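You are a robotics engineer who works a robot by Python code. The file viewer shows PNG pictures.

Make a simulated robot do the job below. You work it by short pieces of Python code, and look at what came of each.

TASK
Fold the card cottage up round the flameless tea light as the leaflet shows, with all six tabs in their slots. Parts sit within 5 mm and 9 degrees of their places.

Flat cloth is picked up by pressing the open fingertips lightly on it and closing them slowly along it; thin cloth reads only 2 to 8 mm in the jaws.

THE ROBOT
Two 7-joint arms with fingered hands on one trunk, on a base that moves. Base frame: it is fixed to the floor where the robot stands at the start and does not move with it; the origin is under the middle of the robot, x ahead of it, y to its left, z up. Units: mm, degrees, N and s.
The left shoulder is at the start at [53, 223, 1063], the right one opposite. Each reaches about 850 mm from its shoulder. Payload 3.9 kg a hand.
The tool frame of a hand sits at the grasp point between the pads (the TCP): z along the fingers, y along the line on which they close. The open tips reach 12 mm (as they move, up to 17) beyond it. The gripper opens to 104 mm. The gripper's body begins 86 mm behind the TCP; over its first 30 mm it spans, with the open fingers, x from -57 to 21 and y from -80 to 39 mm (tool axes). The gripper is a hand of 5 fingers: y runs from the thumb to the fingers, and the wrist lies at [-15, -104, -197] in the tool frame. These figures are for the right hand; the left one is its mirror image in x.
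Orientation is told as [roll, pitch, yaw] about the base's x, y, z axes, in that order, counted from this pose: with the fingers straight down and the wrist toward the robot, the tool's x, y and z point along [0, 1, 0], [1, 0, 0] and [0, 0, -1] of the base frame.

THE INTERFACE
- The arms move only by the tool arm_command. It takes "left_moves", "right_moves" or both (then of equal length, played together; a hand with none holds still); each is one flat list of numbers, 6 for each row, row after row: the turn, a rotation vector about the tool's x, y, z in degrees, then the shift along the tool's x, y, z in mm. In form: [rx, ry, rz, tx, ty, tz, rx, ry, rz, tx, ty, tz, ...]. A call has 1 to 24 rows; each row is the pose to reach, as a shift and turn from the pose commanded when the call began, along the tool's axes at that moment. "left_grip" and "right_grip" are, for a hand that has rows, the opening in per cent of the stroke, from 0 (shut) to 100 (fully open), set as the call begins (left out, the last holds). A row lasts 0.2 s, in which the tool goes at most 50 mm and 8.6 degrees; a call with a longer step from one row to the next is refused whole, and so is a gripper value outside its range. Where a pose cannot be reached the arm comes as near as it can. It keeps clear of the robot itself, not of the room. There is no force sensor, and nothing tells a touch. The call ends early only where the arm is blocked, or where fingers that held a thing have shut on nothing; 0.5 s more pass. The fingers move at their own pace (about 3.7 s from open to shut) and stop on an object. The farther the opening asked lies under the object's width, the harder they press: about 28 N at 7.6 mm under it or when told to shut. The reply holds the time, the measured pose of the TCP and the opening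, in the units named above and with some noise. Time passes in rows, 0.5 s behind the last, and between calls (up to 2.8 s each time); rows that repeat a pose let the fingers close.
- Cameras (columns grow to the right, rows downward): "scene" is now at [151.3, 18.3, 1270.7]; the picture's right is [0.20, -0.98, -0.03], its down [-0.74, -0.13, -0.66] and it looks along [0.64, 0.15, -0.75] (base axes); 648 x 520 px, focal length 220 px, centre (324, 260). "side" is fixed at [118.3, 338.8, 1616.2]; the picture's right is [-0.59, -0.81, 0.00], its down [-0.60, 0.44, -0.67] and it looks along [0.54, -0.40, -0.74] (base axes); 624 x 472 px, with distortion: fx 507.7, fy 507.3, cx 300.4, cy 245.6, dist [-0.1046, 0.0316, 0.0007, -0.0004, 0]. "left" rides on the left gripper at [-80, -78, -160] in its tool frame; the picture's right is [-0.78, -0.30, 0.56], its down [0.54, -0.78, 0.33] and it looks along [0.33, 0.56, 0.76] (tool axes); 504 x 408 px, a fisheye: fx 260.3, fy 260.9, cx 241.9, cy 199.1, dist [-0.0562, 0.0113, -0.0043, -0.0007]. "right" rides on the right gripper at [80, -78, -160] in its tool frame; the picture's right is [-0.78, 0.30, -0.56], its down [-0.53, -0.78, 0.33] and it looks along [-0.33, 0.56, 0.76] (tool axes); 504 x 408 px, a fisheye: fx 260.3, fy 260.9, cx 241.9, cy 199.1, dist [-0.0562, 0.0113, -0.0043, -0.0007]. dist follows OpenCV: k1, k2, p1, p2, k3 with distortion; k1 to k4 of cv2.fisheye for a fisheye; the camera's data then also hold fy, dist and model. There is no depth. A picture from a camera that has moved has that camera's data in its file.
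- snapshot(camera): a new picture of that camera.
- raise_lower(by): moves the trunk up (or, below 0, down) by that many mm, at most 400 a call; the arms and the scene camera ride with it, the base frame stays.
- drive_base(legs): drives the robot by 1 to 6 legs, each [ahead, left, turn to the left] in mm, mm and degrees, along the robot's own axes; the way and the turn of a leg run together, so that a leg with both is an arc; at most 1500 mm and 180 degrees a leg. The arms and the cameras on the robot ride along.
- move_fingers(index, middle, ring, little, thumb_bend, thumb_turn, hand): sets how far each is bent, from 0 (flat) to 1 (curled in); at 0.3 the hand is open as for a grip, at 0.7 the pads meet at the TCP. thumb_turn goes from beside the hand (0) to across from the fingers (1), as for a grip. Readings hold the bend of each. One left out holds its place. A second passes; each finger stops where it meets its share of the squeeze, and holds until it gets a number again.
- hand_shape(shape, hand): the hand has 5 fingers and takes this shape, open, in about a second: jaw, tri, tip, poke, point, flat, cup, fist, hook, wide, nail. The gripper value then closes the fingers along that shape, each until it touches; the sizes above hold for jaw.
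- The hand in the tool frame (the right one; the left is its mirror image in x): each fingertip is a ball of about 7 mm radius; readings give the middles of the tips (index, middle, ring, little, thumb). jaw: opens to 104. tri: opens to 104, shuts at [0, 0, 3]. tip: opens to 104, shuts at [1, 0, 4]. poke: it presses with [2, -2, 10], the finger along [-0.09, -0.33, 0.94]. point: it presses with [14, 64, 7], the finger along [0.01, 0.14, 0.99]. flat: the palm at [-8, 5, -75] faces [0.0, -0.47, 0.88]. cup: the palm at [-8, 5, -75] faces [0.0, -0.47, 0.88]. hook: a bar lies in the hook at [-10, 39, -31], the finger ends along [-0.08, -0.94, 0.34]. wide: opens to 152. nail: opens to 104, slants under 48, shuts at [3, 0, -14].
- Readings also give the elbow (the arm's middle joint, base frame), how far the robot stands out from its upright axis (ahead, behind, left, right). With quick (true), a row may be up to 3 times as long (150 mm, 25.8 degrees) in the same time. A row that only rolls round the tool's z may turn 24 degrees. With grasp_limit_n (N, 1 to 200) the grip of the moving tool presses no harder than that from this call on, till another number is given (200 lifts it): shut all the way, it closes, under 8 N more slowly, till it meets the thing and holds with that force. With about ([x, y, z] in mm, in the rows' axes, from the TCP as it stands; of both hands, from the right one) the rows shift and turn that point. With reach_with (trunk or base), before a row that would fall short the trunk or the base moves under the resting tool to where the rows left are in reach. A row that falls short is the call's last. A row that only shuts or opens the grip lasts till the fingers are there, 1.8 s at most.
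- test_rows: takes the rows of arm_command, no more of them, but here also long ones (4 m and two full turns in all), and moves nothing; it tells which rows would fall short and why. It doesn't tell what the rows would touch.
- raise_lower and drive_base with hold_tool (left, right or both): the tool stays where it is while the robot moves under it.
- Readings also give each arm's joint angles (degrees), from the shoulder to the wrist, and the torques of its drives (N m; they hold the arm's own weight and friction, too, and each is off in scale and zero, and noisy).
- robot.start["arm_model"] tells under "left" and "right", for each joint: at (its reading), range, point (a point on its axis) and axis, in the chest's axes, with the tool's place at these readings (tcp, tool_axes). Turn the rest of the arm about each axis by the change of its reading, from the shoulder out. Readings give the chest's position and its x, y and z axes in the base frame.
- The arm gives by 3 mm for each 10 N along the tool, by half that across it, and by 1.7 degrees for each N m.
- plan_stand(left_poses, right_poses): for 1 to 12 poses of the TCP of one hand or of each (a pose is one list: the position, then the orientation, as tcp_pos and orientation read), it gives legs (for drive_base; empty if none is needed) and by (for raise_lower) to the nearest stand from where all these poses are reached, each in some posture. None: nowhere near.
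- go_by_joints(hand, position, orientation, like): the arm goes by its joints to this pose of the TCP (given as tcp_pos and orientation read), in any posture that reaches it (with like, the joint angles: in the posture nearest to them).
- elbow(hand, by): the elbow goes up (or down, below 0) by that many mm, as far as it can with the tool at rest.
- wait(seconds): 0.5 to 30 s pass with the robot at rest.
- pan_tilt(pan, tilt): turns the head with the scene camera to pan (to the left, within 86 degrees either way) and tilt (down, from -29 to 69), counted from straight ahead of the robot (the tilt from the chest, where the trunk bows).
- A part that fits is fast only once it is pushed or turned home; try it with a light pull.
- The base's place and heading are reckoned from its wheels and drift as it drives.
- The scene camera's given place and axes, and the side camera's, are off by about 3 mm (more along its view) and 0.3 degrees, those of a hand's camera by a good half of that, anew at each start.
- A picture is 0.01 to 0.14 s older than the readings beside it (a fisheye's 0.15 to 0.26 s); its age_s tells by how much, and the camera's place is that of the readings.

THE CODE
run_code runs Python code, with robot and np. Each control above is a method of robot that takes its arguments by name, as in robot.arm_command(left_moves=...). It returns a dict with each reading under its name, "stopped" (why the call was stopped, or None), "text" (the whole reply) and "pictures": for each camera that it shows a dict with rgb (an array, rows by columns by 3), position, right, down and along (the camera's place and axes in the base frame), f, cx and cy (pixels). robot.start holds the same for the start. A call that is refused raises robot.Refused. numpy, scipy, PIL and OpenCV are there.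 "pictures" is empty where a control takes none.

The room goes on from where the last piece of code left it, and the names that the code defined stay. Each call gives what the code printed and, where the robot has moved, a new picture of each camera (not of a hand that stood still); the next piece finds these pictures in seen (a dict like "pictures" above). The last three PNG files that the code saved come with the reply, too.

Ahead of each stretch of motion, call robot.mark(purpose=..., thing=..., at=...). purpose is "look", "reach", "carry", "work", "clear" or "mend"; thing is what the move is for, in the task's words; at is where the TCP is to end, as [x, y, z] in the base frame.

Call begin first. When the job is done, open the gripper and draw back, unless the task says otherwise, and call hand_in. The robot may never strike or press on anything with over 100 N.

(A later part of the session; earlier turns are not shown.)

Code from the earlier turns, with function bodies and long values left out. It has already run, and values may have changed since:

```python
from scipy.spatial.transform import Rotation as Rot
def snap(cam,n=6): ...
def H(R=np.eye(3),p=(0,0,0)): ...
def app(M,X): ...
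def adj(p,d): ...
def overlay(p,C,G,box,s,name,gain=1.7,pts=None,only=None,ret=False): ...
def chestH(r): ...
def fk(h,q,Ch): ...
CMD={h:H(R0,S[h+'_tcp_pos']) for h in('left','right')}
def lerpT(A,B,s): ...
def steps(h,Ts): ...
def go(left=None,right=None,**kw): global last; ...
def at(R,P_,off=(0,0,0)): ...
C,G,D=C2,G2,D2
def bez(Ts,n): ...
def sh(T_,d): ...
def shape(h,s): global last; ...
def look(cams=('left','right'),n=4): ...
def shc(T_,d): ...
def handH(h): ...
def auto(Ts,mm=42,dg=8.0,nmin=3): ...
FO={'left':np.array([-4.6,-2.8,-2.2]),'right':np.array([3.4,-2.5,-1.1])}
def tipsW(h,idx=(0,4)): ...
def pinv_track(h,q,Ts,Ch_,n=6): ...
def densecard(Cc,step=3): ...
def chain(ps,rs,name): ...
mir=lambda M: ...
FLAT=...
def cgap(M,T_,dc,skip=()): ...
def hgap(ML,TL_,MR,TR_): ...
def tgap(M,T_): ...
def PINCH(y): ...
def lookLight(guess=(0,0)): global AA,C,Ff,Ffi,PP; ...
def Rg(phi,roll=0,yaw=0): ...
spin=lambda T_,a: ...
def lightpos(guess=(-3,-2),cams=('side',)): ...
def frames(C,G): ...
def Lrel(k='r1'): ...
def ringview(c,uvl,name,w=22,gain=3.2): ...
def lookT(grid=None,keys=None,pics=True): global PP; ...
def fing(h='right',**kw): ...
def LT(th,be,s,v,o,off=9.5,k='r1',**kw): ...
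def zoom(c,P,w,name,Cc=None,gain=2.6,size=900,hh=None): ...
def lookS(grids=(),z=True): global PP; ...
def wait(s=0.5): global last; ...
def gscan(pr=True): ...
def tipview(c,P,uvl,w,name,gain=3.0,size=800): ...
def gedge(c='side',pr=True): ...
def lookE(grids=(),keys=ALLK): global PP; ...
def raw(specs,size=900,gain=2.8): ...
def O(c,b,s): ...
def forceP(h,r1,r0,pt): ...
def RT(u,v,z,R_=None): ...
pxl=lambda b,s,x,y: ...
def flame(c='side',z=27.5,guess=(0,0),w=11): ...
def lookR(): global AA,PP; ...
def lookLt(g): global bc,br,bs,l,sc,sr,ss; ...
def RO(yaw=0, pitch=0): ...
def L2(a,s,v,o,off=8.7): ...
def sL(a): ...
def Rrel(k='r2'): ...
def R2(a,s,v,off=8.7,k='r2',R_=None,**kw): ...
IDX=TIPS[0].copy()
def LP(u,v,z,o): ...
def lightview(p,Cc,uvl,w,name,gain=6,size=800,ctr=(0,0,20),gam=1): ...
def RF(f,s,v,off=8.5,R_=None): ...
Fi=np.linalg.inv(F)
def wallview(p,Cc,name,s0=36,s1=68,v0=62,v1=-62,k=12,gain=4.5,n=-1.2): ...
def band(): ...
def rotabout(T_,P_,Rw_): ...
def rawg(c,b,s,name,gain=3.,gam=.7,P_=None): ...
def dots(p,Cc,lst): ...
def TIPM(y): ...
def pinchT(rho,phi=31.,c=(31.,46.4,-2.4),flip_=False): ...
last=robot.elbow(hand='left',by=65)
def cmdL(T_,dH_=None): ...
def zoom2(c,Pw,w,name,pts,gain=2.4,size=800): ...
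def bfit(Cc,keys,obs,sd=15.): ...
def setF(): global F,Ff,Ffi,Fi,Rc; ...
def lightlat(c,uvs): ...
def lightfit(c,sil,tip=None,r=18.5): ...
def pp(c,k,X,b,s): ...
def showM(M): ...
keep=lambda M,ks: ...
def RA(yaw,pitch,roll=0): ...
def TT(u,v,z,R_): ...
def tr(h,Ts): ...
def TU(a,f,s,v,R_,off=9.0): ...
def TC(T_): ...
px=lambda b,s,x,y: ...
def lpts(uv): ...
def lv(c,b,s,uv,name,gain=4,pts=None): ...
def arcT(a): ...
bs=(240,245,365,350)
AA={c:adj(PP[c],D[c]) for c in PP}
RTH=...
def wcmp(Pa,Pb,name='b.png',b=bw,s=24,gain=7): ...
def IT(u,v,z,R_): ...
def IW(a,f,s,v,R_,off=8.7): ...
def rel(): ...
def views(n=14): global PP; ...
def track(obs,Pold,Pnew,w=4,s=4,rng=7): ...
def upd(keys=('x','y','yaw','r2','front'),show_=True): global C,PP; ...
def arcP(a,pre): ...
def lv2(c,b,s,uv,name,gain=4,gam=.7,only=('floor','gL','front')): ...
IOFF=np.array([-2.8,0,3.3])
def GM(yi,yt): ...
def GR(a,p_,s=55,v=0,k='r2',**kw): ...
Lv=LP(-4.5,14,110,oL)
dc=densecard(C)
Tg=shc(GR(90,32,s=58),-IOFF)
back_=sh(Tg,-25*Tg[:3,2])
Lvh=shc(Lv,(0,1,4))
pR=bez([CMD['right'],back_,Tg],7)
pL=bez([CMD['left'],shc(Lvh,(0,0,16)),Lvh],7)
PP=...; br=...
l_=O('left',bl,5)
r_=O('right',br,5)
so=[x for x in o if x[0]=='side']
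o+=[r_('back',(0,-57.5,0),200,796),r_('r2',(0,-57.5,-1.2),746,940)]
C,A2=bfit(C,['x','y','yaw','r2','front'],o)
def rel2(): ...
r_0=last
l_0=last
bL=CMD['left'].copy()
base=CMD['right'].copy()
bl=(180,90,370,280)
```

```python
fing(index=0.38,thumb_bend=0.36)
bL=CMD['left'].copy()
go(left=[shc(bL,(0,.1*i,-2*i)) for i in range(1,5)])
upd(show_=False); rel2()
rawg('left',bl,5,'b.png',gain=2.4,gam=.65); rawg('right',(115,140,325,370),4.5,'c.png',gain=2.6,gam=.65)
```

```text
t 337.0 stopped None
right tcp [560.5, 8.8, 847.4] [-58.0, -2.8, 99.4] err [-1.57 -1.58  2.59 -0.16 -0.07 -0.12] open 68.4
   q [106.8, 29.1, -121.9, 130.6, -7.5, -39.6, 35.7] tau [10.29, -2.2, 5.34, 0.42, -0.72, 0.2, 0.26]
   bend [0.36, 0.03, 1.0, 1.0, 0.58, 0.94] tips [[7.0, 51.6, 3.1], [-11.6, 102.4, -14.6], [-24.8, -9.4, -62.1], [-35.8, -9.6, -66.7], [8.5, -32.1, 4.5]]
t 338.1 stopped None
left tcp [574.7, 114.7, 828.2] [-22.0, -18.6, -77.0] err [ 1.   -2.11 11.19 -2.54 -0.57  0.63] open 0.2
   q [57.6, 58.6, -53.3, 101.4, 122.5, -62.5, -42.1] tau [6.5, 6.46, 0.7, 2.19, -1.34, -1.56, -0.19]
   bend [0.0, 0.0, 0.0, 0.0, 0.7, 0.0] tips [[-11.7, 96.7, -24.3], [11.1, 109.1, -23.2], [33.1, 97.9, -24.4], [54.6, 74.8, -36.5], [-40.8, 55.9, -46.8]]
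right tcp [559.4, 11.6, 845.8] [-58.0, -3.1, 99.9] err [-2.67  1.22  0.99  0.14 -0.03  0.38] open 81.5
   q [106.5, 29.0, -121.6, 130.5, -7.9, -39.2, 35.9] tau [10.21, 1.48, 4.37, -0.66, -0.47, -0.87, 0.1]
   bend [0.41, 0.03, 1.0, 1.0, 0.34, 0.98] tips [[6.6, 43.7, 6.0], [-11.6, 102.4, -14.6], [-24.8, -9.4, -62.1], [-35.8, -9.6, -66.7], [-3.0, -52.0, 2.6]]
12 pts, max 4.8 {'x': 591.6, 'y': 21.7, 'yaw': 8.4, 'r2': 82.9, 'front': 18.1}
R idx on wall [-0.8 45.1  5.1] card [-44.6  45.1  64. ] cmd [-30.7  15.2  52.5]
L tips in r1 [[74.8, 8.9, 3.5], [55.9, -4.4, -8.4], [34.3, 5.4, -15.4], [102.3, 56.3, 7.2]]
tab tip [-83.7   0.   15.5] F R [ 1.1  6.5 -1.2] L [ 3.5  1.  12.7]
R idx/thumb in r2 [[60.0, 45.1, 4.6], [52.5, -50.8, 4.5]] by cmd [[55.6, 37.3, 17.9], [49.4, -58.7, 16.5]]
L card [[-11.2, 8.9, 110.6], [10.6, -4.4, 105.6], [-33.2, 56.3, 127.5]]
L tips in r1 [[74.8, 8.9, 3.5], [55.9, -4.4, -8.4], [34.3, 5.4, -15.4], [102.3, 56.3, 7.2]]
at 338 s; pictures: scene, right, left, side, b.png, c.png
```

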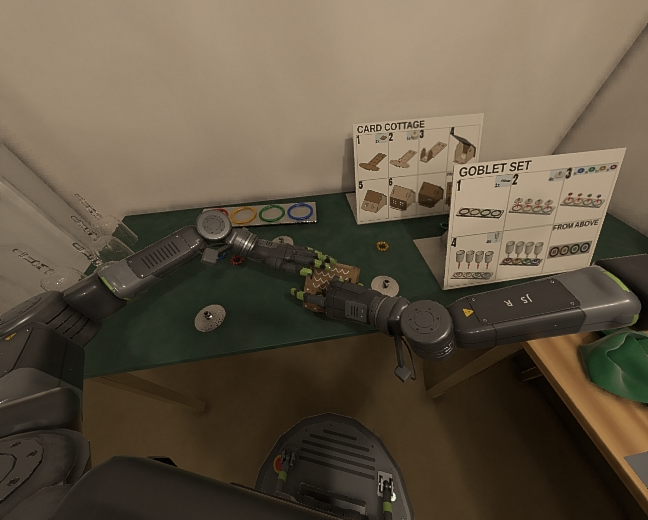

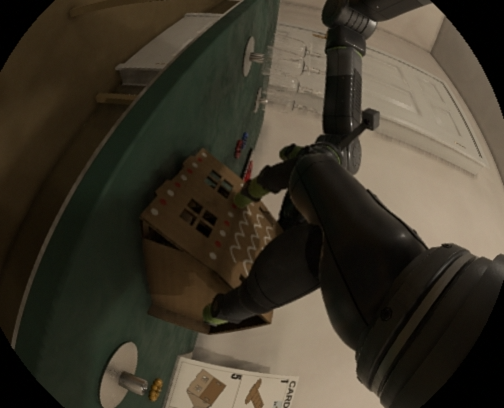

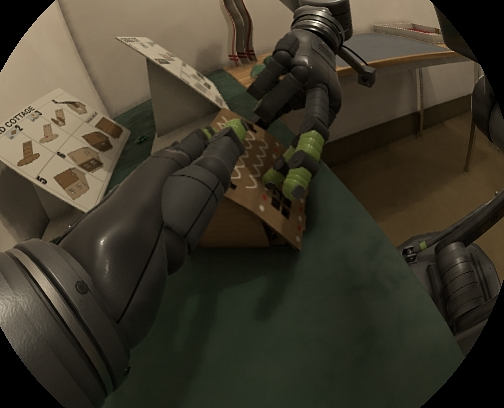

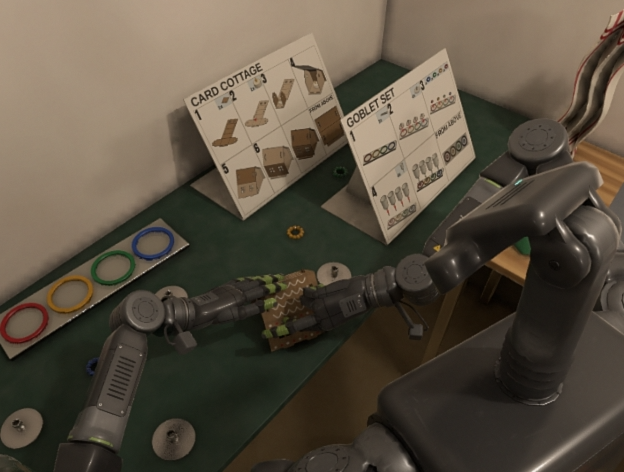

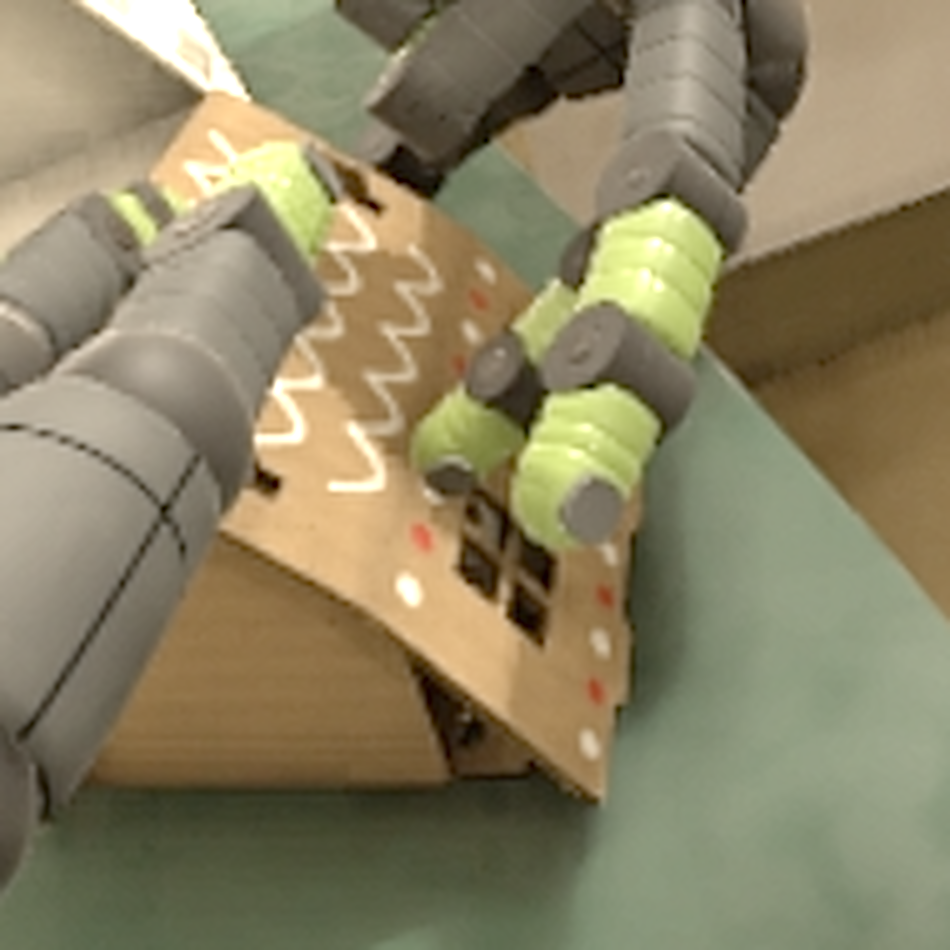

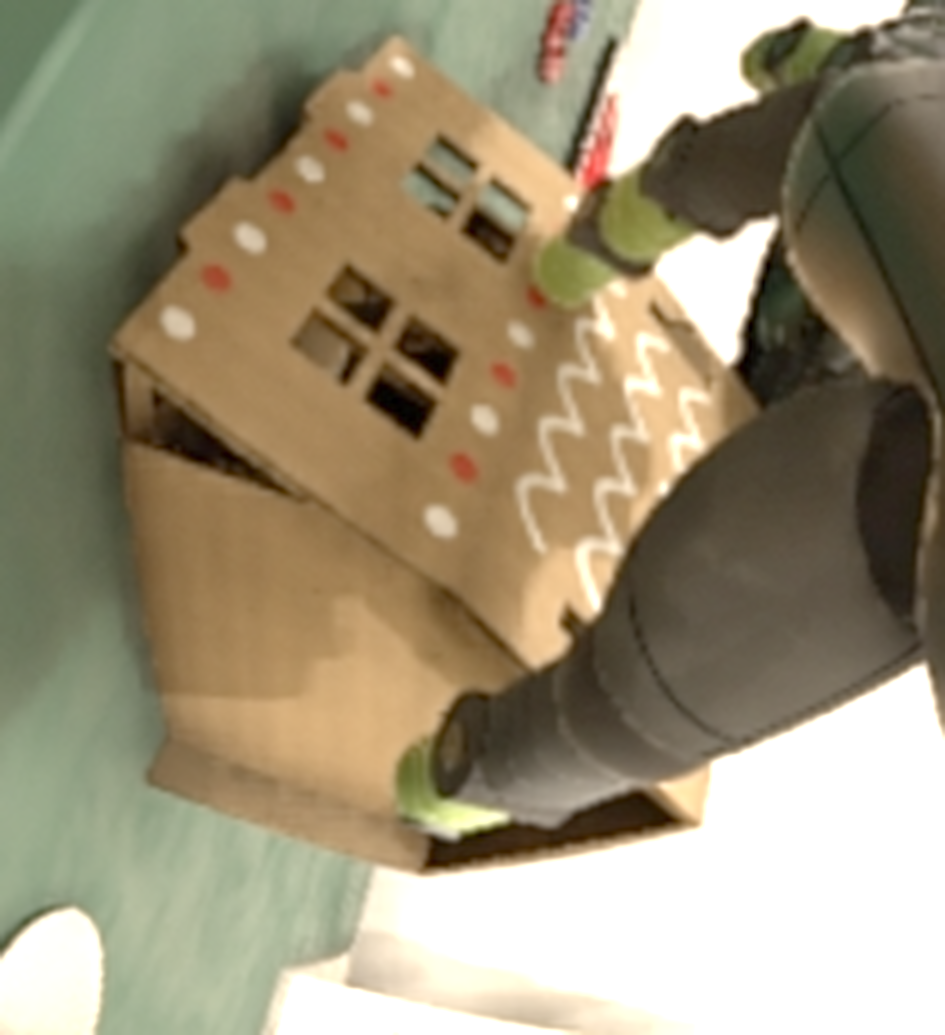

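```python
br=(115,140,325,370); l_=O('left',bl,5); r_=O('right',br,4.5)
o=[l_('front',(6.7,v,-1.2),x,y) for v,x,y in [(48.3,408,590),(36.2,422,538),(-24.2,470,331),(-48.3,486,272)]]+[l_('front',(52.8,v,-1.2),x,y) for v,x,y in [(48.3,590,744),(24.2,601,641)]]+[l_('r2',(0,-57.5,-1.2),212,88),l_('floor',(-42.6,44.2,1.2),450,778)]
o+=[r_('front',(52.8,v,-1.2),x,y) for v,x,y in [(48.3,402,66),(24.2,360,112),(0,310,169),(-24.2,250,238),(-48.3,178,323)]]
o+=[r_('front',(6.7,v,-1.2),x,y) for v,x,y in [(0,520,334),(-24.2,485,419),(-48.3,441,521)]]
o+=[r_('back',(0,-57.5,0),148,778),r_('r2',(0,-57.5,-1.2),701,825),r_('r1',(0,-57.5,0),423,872),r_('floor',(-56.5,-44.2,0),114,360)]
C.update(yaw=-15.,r2=90.,front=15.,y=25.)
C,A2=bfit(C,['x','y','yaw','r2','front'],o); setF(); AA.update(A2); rel2()
print('R tips card',app(Fi,tipsW('right',(0,1,4))).round(1).tolist(),'F R',forceP('right',last,r_0,np.array(last['right_fingertips'][4]))[0],'L',forceP('left',last,l_0,IDX)[0])
overlay(AA['right'],C,G,br,4.5,'c.png',3,pts=tipsW('right',(0,4)))
PP['side']=snap('side',14); AA['side']=adj(PP['side'],D['side']); overlay(AA['side'],C,G,(230,240,365,365),8,'a.png',1.8,pts=np.vstack([tipsW('right',(0,4)),tipsW('left',(0,1,2))]))
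PP['right']=snap('right',30); rawg('right',(130,170,240,270),9,'b.png',gain=6,gam=.7)
```

```text
{'x': 596.6, 'y': 25.7, 'yaw': -13.2, 'r2': 90.2, 'front': 15.5} [-0.1 -0.2 -0.4 -0.2 -0.3  0.2 -0.6 -0.3 -0.1  0.  -0.2  0.4  0.7 -0.   1.  -0.1  0.1 -0.1  0.1 -0.   0.1 -0.1  0.1  0.   0.2  0.2  0.2 -0.1 -0.1 -0.1  0.1
  0.  -0.4  0.  -0.3 -0.4  0.1  0.2 -0.3  0.3]
R idx/thumb in r2 [[69.5, 19.6, -4.8], [38.3, -68.0, 19.9]] by cmd [[68.4, 18.4, -0.3], [37.2, -69.3, 23.9]]
L card [[-8.8, 4.3, 103.7], [16.4, 0.2, 98.6], [-47.0, 39.8, 120.8]]
L tips in r1 [[68.2, 4.3, 6.6], [46.9, 0.2, -7.6], [29.0, 16.9, -10.9], [107.3, 39.8, 21.7]]
R tips card [[-52.4, 19.6, 58.4], [-82.0, 69.2, 88.0], [-12.8, -68.0, 63.0]] F R [-1.3  5.7 -1.1] L [ 2.9  2.3 12.7]
at 338 s; pictures: c.png, a.png, b.png
```

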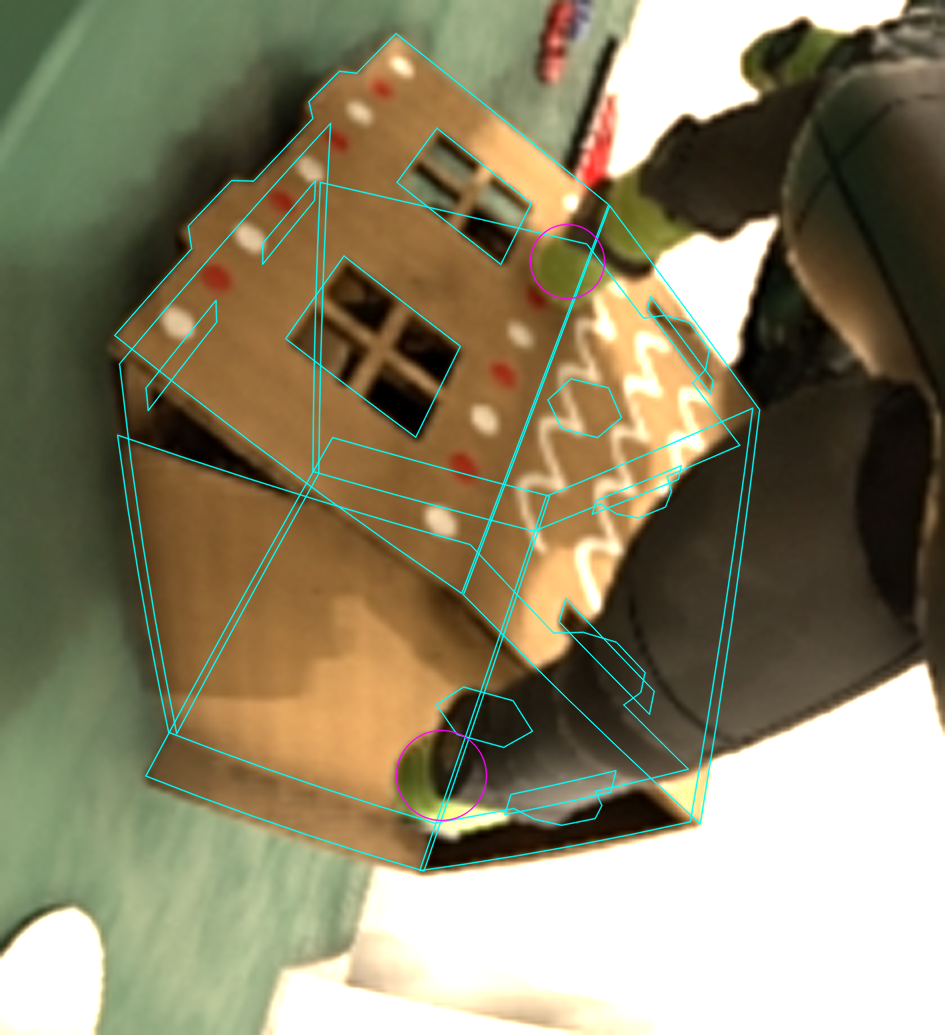

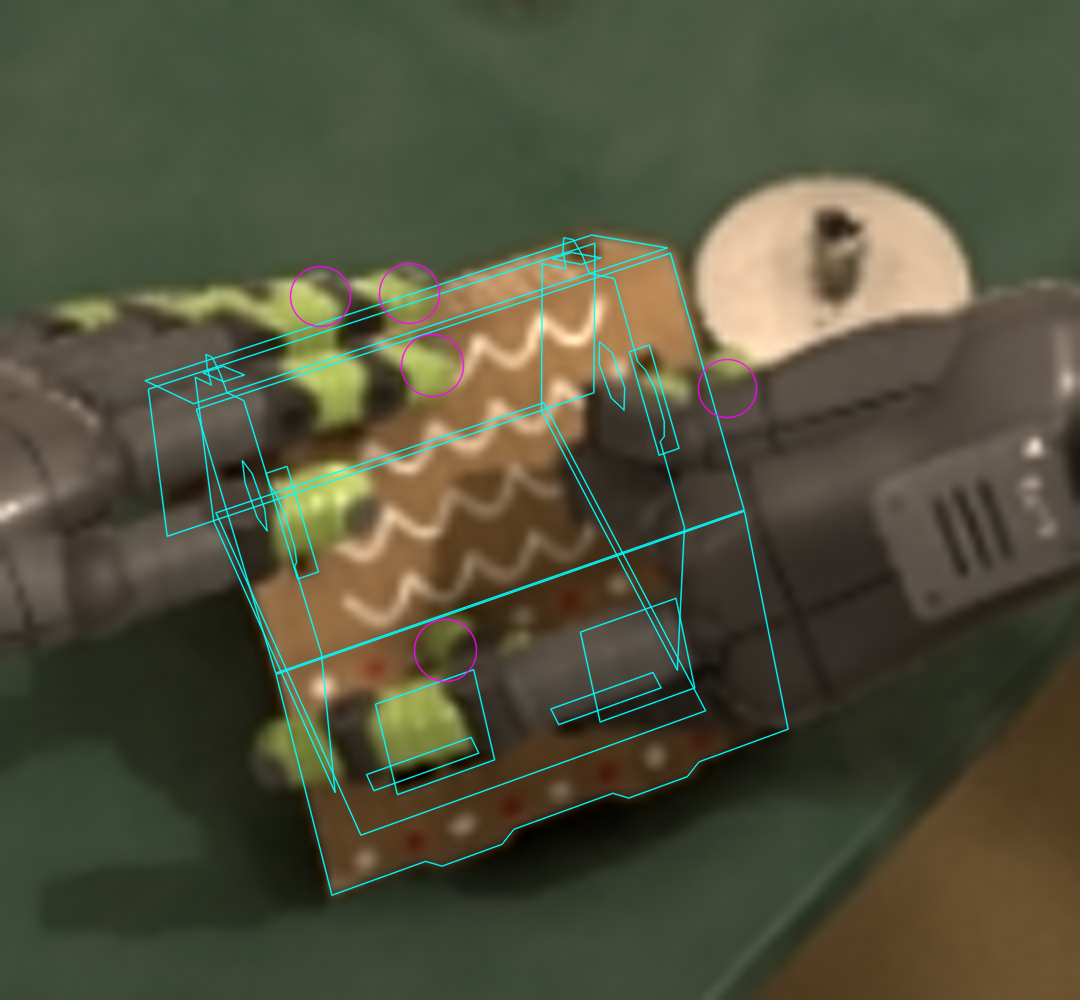

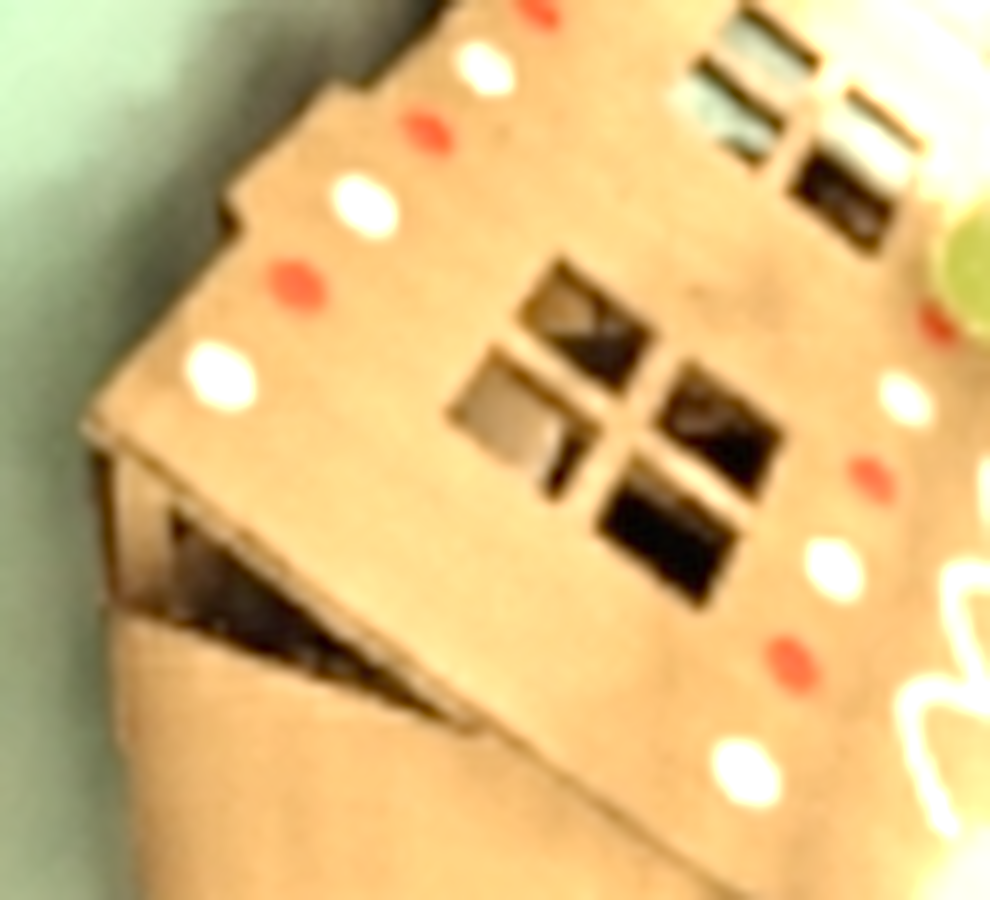

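```python
def pinchR(rho=0.,phi=31.,c=(31.,-46.4,-2.4),Cc=None):
    F2=frames(Cc or C,G)['r2']; es,ev,en=F2[:3,0],-F2[:3,1],-F2[:3,2]
    ph=np.radians(phi-4.4); y=en*np.cos(ph)-ev*np.sin(ph); z=-en*np.sin(ph)-ev*np.cos(ph)
    d=en*np.cos(np.radians(phi))-ev*np.sin(np.radians(phi))
    R_=np.c_[np.cross(y,z),y,z]; Rr=Rot.from_rotvec(d*np.radians(rho)).as_matrix()
    if ((Rr@z)@es)*rho<0: Rr=Rr.T
    return at(Rr@R_,app(F2,c),(0,0,3.4))
TR_=lambda y:mir(TIPM(y))
dc=densecard(C); Lreal=handH('left')@H(np.eye(3),FO['left'])
for rho in (-20,0,15):
    T_=pinchR(rho); q=pinv_track('right',last['right_joint angles'],[T_],chestH(last),n=30)[-1]
    print(rho,(Fi@T_)[:3,2].round(2),cgap(TR_(12),T_,dc,skip=('idx0','thumb0')),cgap(TR_(25),T_,dc),tgap(TR_(25),T_),hgap(FLAT,Lreal,TR_(25),T_),'cam',app(T_,[80,-78,-160]).round(0),'wrist',app(T_,[-15,-104,-197]).round(0))
    print('   ',q.round(0),fk('right',q,chestH(last))[1][3].round(0),tr('right',[T_])[:60])
    M=np.linalg.inv(frames(C,G)['r2'])@T_; print('   ',[app(M,[[0,y,4.4],[0,-y,2.4]]).round(1).tolist() for y in (25,13)])
lv2('right',(130,170,240,270),7,(-40,-10),'b.png',gain=5)
```

```text
-20 [ 0.54  0.84 -0.05] (3.6, 'thumb1', 'r2') (4.6, 'thumb0', 'gR') (-13, 'wrist0', 83, 'thumb1') (33, 'idx0', 'idx0') cam [ 451. -141.  767.] wrist [ 482. -221.  828.]
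    [ 24.  30. -37. 108. -40.  40.  28.] [ 227. -381.  787.] every row is in reach
right fingertips at the last pose, as 
    [[[31.3, -34.3, -24.3], [30.7, -58.5, 19.5]], [[31.0, -39.7, -13.6], [31.0, -53.1, 8.8]]]
0 [ 0.32  0.89 -0.32] (3.8, 'thumb1', 'r2') (4.5, 'thumb0', 'gR') (35, 'wrist0', 69, 'wrist0') (33, 'idx0', 'idx0') cam [ 464. -177.  815.] wrist [ 524. -237.  878.]
    [ 54.  43. -66. 105. -18.  37.  33.] [ 310. -451.  893.] every row is in reach
right fingertips at the last pose, as 
    [[[31.0, -34.3, -24.3], [31.0, -58.5, 19.5]], [[31.0, -39.7, -13.6], [31.0, -53.1, 8.8]]]
15 [ 0.12  0.87 -0.49] (3.5, 'thumb1', 'r2') (4.6, 'thumb0', 'gR') (61, 'thumb0', 48, 'wrist0') (33, 'idx0', 'idx0') cam [ 486. -195.  852.] wrist [ 563. -237.  909.]
    [ 77.  43. -88.  99.  -7.  43.  39.] [ 361. -454.  969.] every row is in reach
right fingertips at the last pose, as 
    [[[30.8, -34.3, -24.3], [31.2, -58.5, 19.5]], [[31.0, -39.7, -13.6], [31.0, -53.1, 8.8]]]
at 338 s; pictures: scene, side, b.png
```

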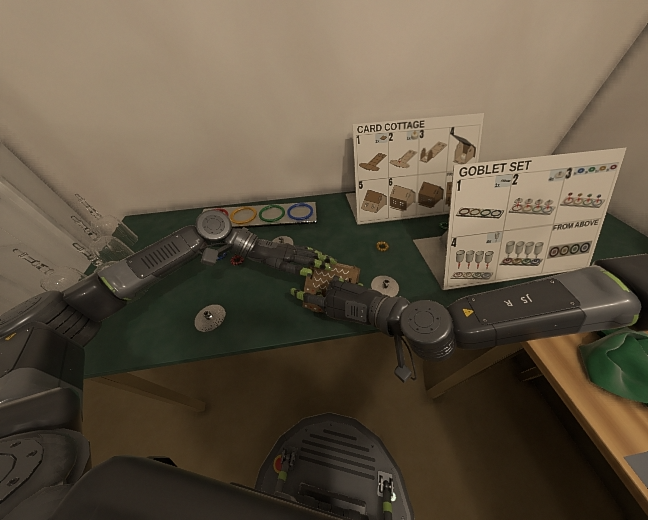

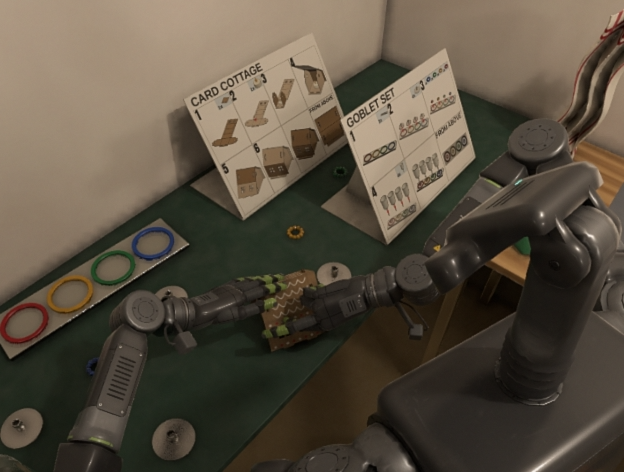

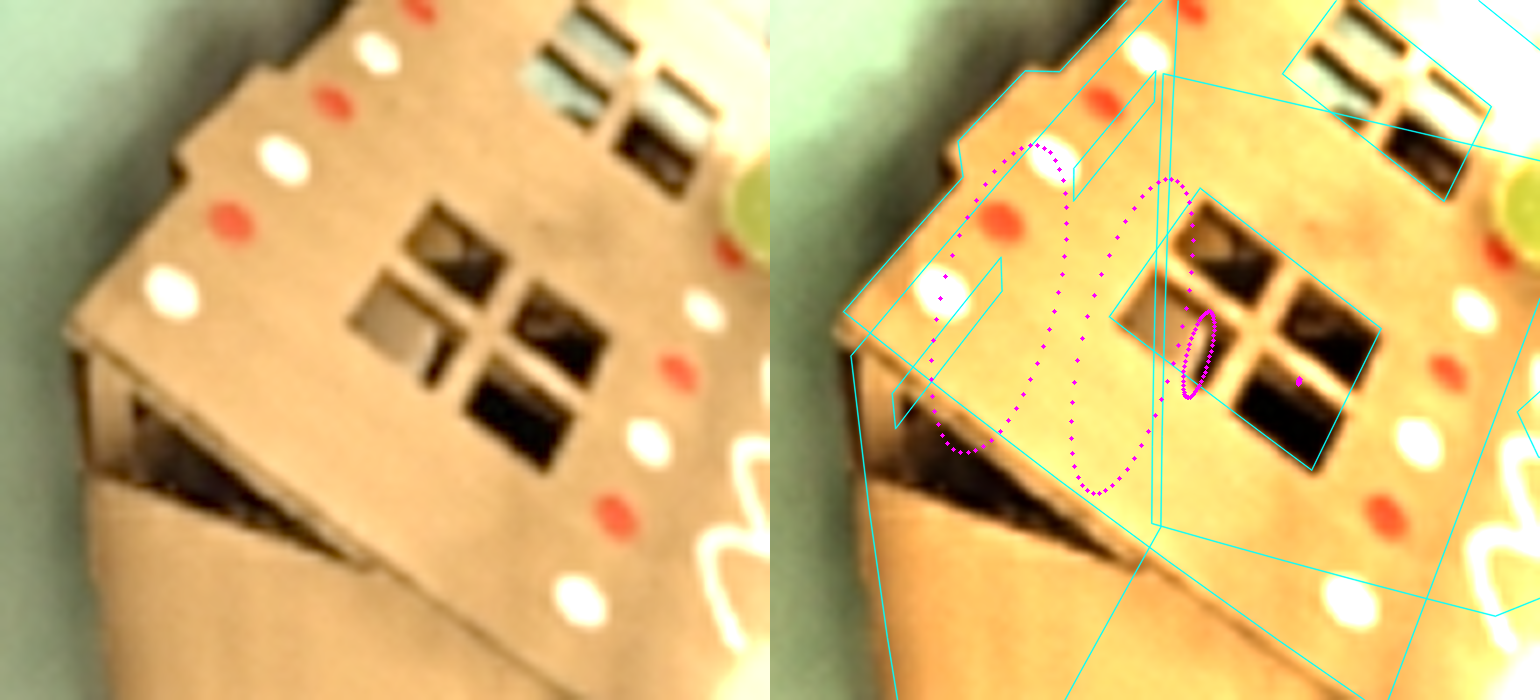

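```python
WOFF=np.array([-2.8,-.5,3.])   # real minus commanded, base axes
Mc=keep(RTH,('idx','thu'))+chain([(-3,-52,2.6),(-3,-52,-16),(-5,-43,-44),(-10,-28,-80)],[7.5,9,11,16],'thumb')+chain([(6.6,44,6),(6,46,-12),(5,43,-37),(5,25,-75)],[7.5,8.5,9.5,11],'idx')
Tp=sh(pinchR(0),-WOFF); Tpre=sh(Tp,-42*Tp[:3,2]); base=CMD['right'].copy()
b1=shc(sh(base,-40*base[:3,2]),(0,-12,0))
pR=auto([base,b1,shc(lerpT(b1,Tpre,.55),(-8,-20,8)),Tpre],mm=30)
for T_ in pR: Tr=sh(T_,WOFF); print(cgap(Mc,Tr,dc),tgap(Mc,Tr),hgap(FLAT,Lreal,Mc,Tr))
t_=tr('right',pR); print(t_[:40])
if t_.startswith('every') and min(cgap(Mc,sh(T_,WOFF),dc)[0] for T_ in pR[2:])>3 and min(hgap(FLAT,Lreal,Mc,T_)[0] for T_ in pR)>5:
    robot.mark(purpose='mend',thing='roof of the card cottage',at=Tp[:3,3].tolist())
    go(right=pR); lookR()
    overlay(AA['side'],C,G,(230,220,400,370),6,'a.png',1.8,pts=tipsW('right',(0,1,4)))
```

```text
(-0.2, 'idx0', 'front') (53, 'idx0', 85, 'thumb0') (28, 'idx0', 'ring1')
(8.5, 'idx0', 'front') (59, 'idx0', 87, 'thumb0') (31, 'thumb0', 'mid0')
(18.2, 'idx0', 'r2') (66, 'thumb0', 89, 'thumb0') (36, 'thumb0', 'mid0')
(27.9, 'idx0', 'r2') (68, 'thumb0', 88, 'thumb0') (44, 'thumb0', 'mid0')
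(36.8, 'idx0', 'r2') (69, 'thumb0', 86, 'thumb0') (55, 'thumb0', 'mid0')
(43.1, 'idx0', 'gR') (69, 'thumb0', 81, 'thumb0') (65, 'idx0', 'idx0')
(45.1, 'idx0', 'gR') (67, 'thumb0', 76, 'thumb0') (70, 'idx0', 'idx0')
(46.7, 'idx0', 'gR') (65, 'thumb0', 71, 'thumb0') (74, 'idx0', 'idx0')
(47.3, 'idx0', 'gR') (62, 'thumb0', 67, 'thumb0') (75, 'idx0', 'idx0')
(47.3, 'idx0', 'gR') (61, 'thumb0', 64, 'thumb0') (75, 'idx0', 'idx0')
(47.1, 'idx0', 'gR') (60, 'thumb0', 63, 'thumb0') (75, 'idx0', 'idx0')
every row is in reach
right fingertips a
t 340.8 stopped None
left tcp [575.5, 113.4, 829.9] [-22.0, -19.1, -76.7] err [ 1.8  -3.41 12.89 -3.02 -0.69  0.93] open 0.2
   q [57.4, 58.7, -53.0, 101.4, 123.0, -62.2, -42.5] tau [5.44, 6.55, -0.99, 1.09, -2.19, -2.35, -0.2]
   bend [0.0, 0.0, 0.0, 0.0, 0.7, 0.0] tips [[-12.1, 93.7, -21.7], [10.1, 106.0, -19.6], [33.1, 97.9, -24.4], [54.6, 74.8, -36.5], [-40.8, 55.9, -46.8]]
right tcp [543.1, -51.3, 880.7] [-66.2, -39.2, 131.7] err [ 0.55 -1.54 -0.21  0.16 -0.17  0.04] open 75.1
   q [52.9, 50.5, -64.9, 109.7, -15.0, 39.0, 31.2] tau [8.39, 4.1, 5.43, 2.95, 0.36, 0.34, 0.2]
   bend [0.45, 0.03, 1.0, 1.0, 0.34, 0.98] tips [[7.0, 37.5, 6.3], [-11.6, 102.4, -14.6], [-24.8, -9.4, -62.1], [-35.8, -9.6, -66.7], [-3.0, -52.0, 2.6]]
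at 341 s; pictures: scene, right, side, a.png
```

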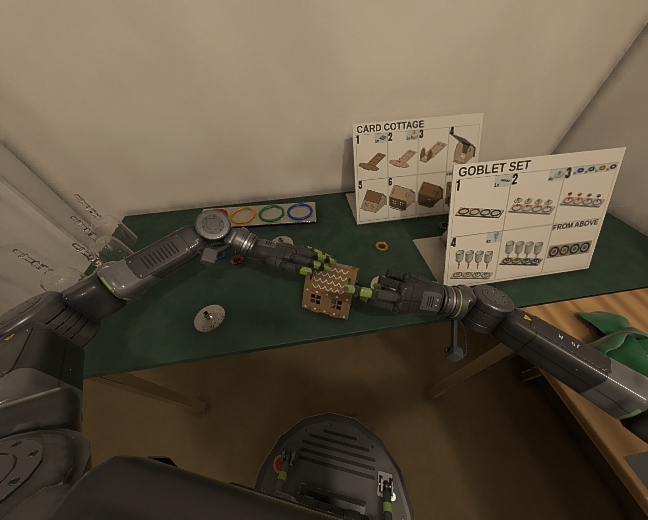

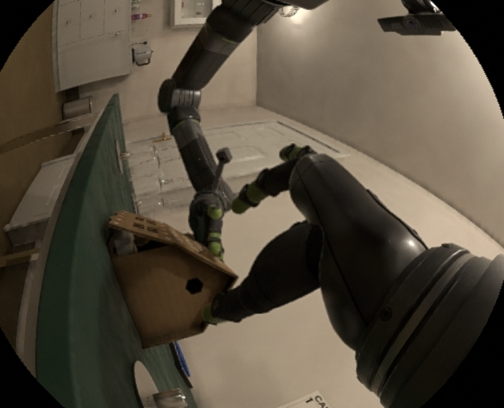

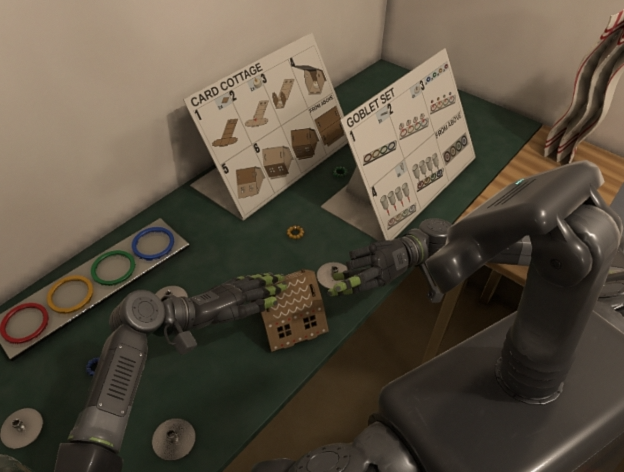

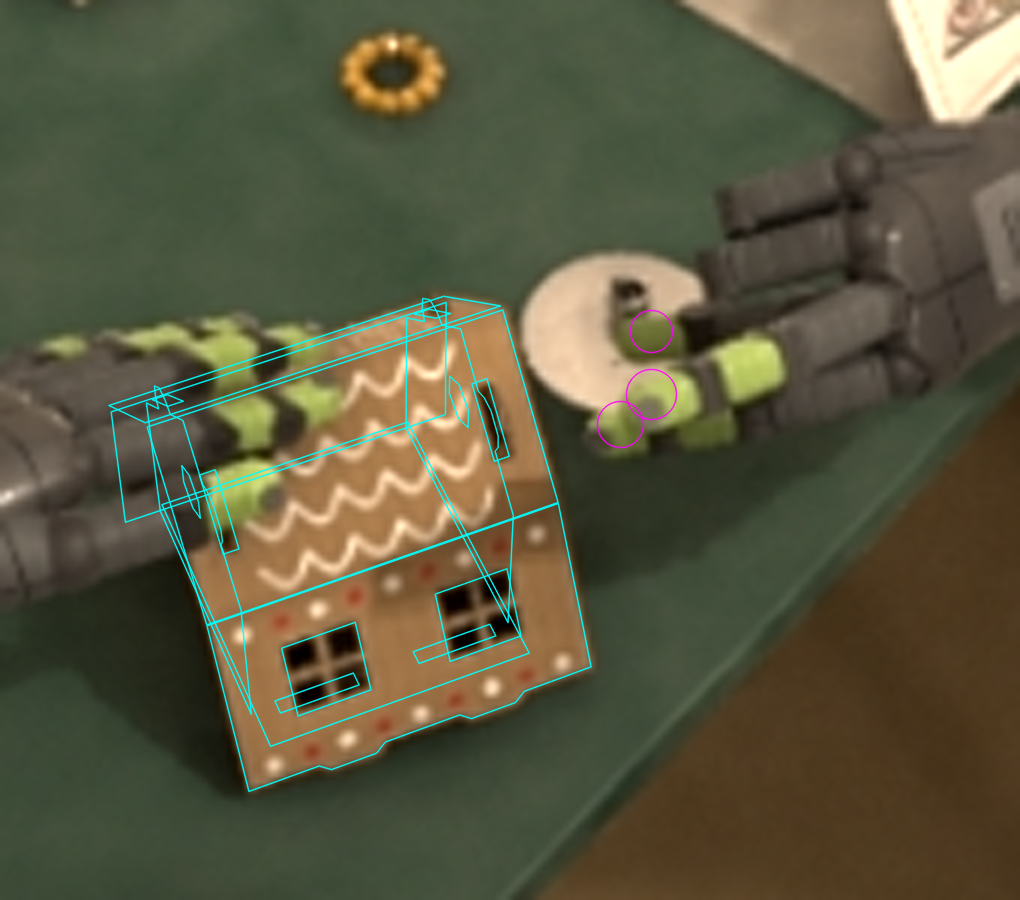

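```python
shape('right','tip')
T1=sh(Tp,-20*Tp[:3,2])
go(right=bez([CMD['right'],T1],8),right_grip=42)
PP=look(('left','right','side'),14)
br=(100,185,270,355); rawg('right',br,6,'c.png',gain=3.2,gam=.65); bs=(240,250,365,355); rawg('side',bs,9,'a.png',gain=1.8,gam=.75); bl=(170,70,330,260); rawg('left',bl,5.5,'b.png',gain=2.4,gam=.65)
print(forceP('left',last,l_0,IDX)[0])
```

```text
t 341.7 stopped None
right tcp [542.0, -50.7, 880.2] [-66.1, -39.2, 131.6] err [-0.55 -0.94 -0.71  0.11 -0.11  0.01] open 90.1
   q [52.9, 50.6, -64.9, 110.0, -15.1, 38.9, 31.3] tau [8.67, 3.9, 5.4, 2.61, 0.32, 0.36, 0.18]
   bend [0.31, 0.91, 0.96, 0.98, 0.35, 0.98] tips [[0.0, 57.6, 2.3], [-8.9, -3.7, -43.6], [-24.9, -7.9, -57.2], [-36.0, -9.5, -64.1], [0.7, -58.8, 0.8]]
t 343.9 stopped None
left tcp [570.6, 114.5, 820.3] [-22.1, -16.1, -77.5] err [-3.1  -2.31  3.29 -0.12  0.07  0.1 ] open 0.2
   q [58.4, 58.3, -54.5, 101.5, 120.7, -63.6, -40.6] tau [13.18, 5.35, 6.53, 2.34, 0.95, 0.45, -0.12]
   bend [0.0, 0.0, 0.0, 0.0, 0.7, 0.0] tips [[-10.9, 95.7, -25.4], [10.8, 106.8, -18.6], [33.1, 97.9, -24.4], [54.6, 74.8, -36.5], [-40.8, 55.9, -46.8]]
right tcp [554.1, -33.5, 874.3] [-66.1, -39.1, 131.6] err [ 0.26 -1.29  0.35  0.03 -0.18  0.01] open 43.2
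   q [54.0, 47.0, -66.2, 107.5, -16.3, 37.7, 31.5] tau [8.71, 2.32, 5.32, 2.98, 0.29, 0.29, 0.12]
   bend [0.52, 0.93, 0.95, 0.96, 0.53, 1.0] tips [[-0.3, 28.4, 4.2], [-8.6, -4.4, -46.9], [-25.0, -7.2, -54.9], [-36.4, -8.2, -61.2], [0.8, -30.3, 3.0]]
[0.1 0.7 0.1]
at 344 s; pictures: scene, right, left, side, c.png, a.png, b.png
```

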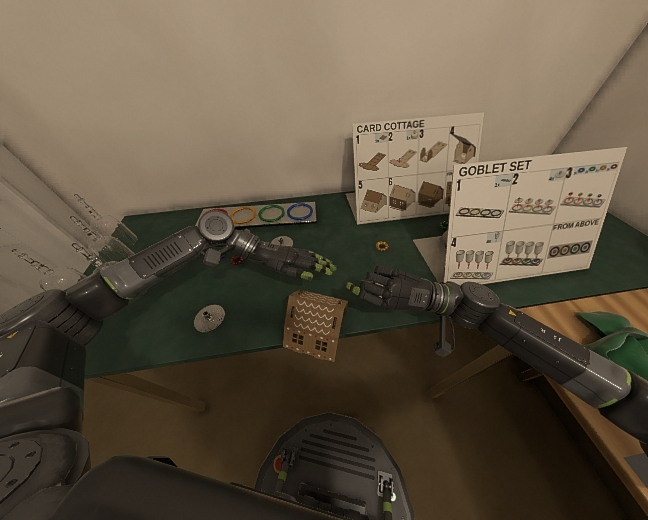

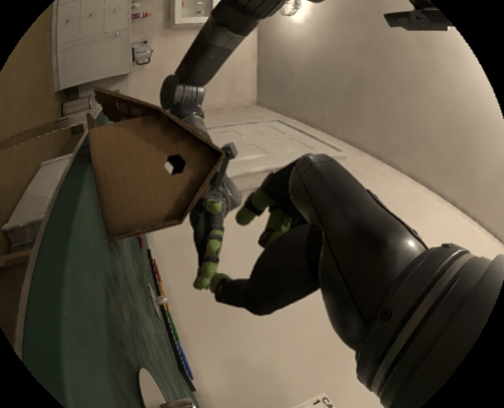

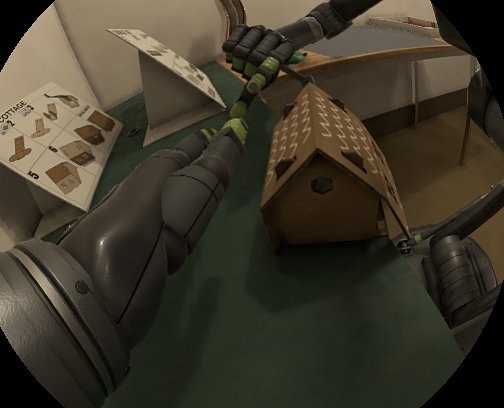

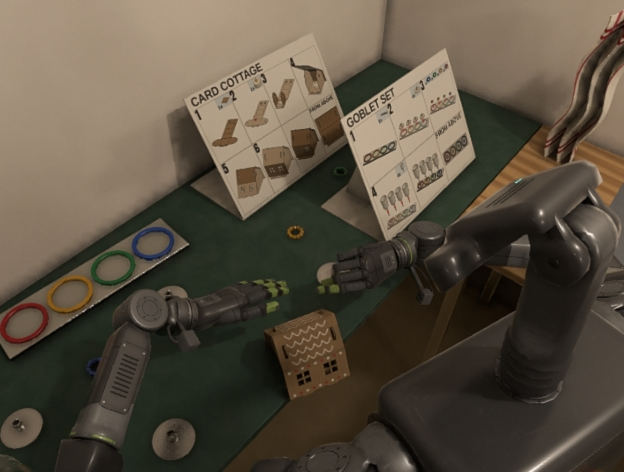

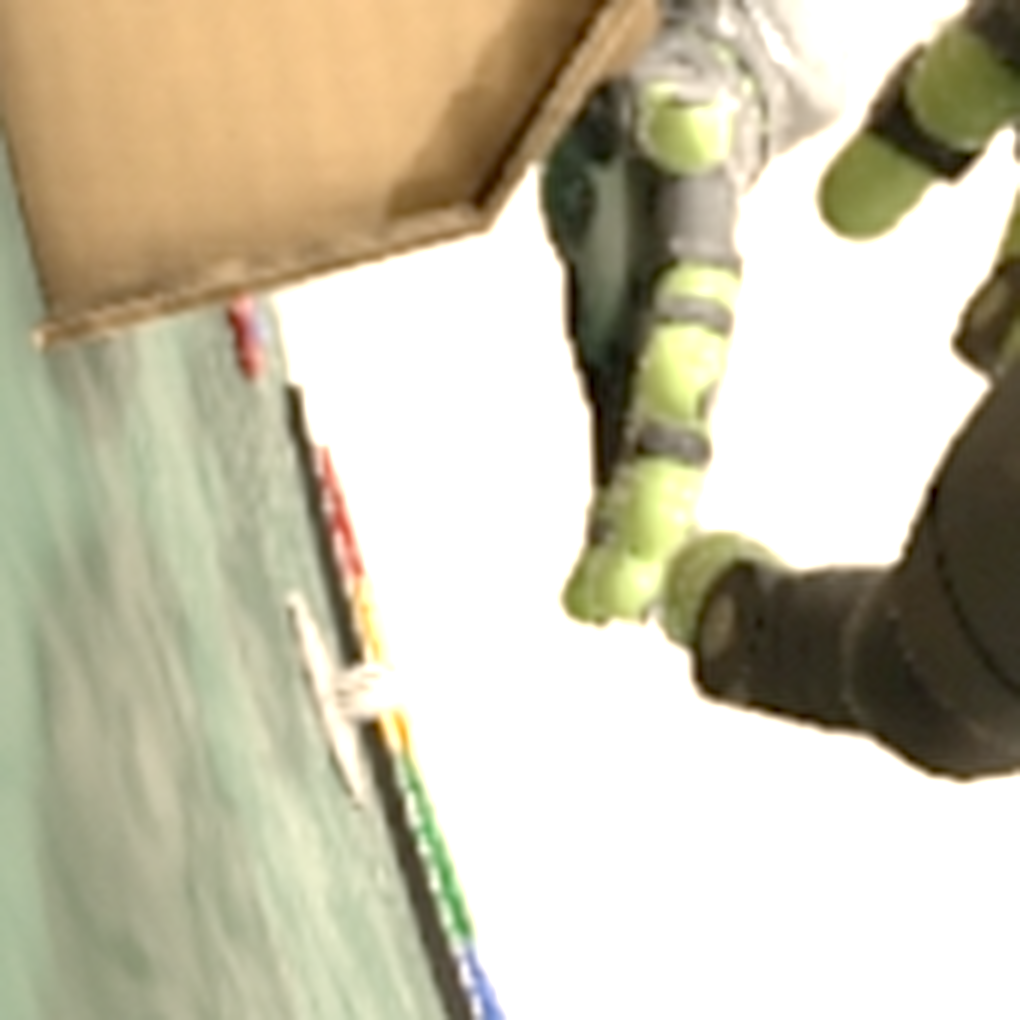

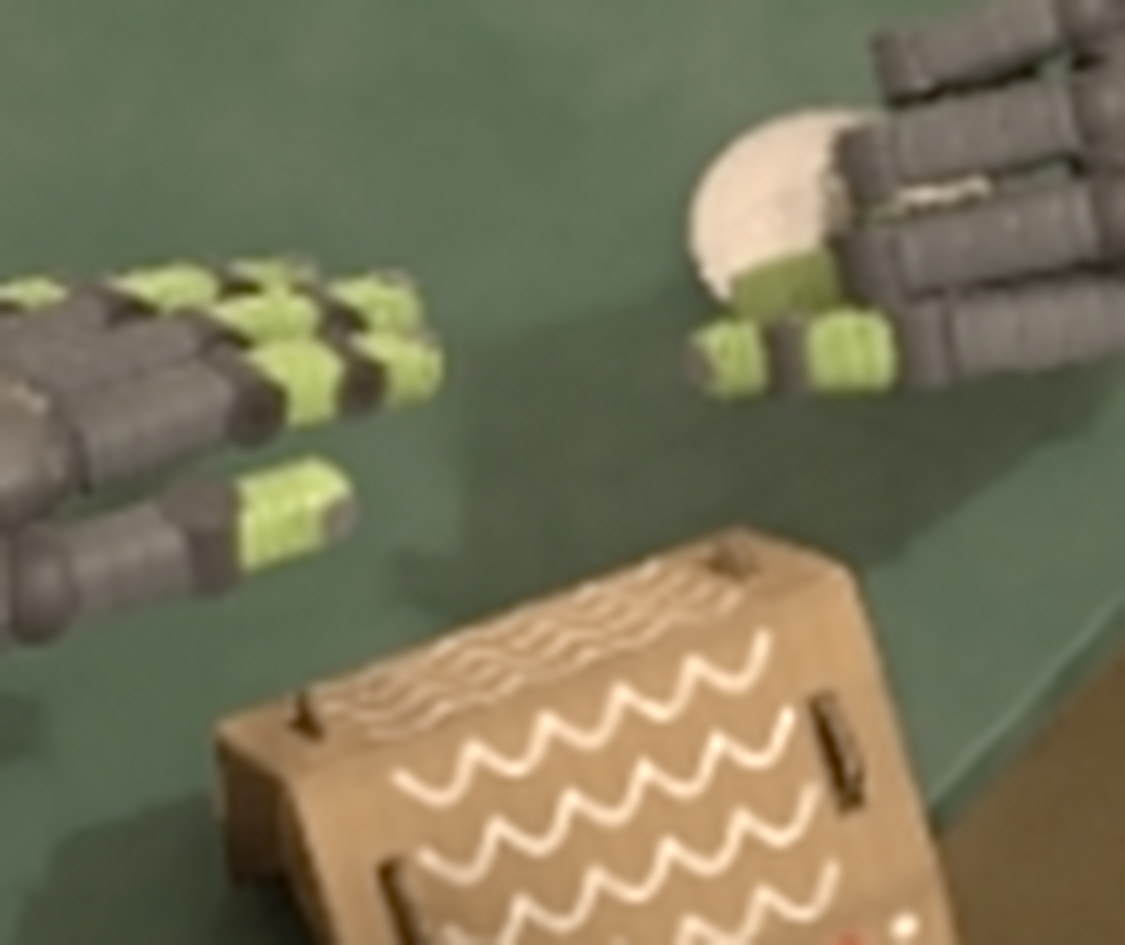

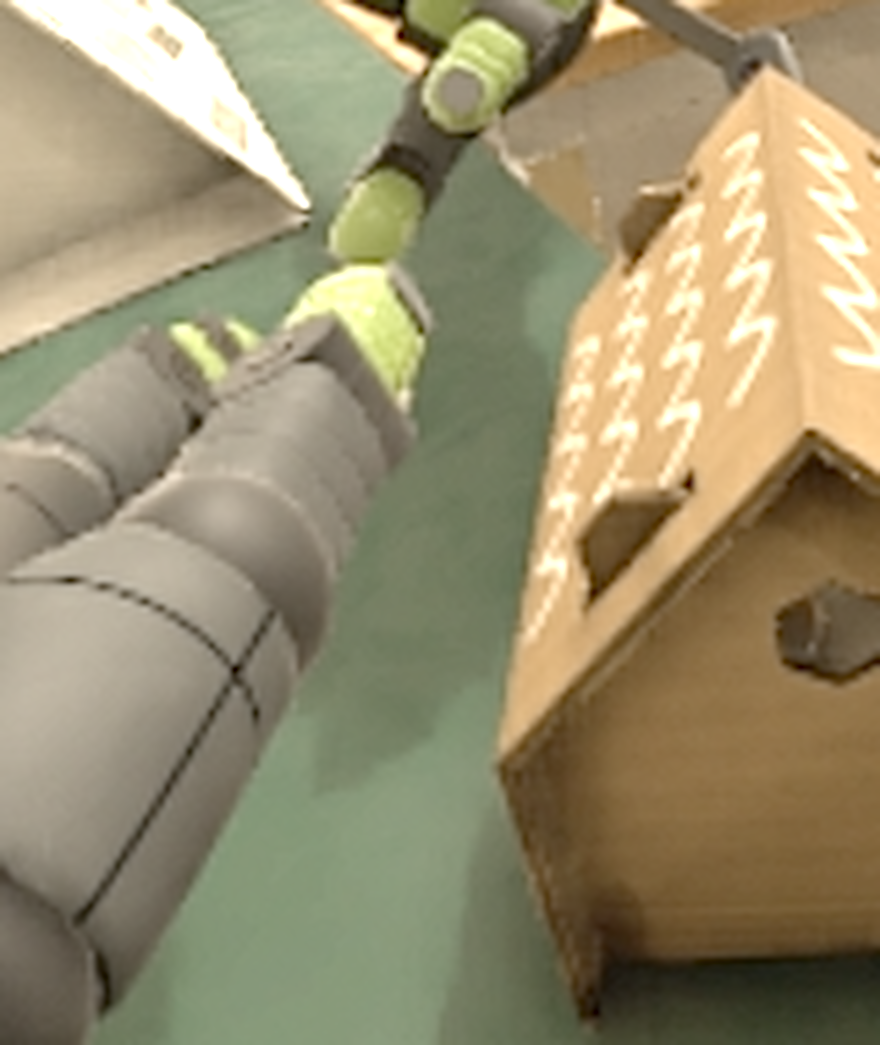

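```python
PP=look(('left','right','side','scene'),24)
br=(75,80,245,250); rawg('right',br,6,'c.png',gain=3.2,gam=.65); bs=(250,300,365,410); rawg('side',bs,9,'a.png',gain=1.8,gam=.75); bl=(250,75,430,265); rawg('left',bl,5.5,'b.png',gain=2.4,gam=.65)
```

```text
at 344 s; pictures: c.png, a.png, b.png
```

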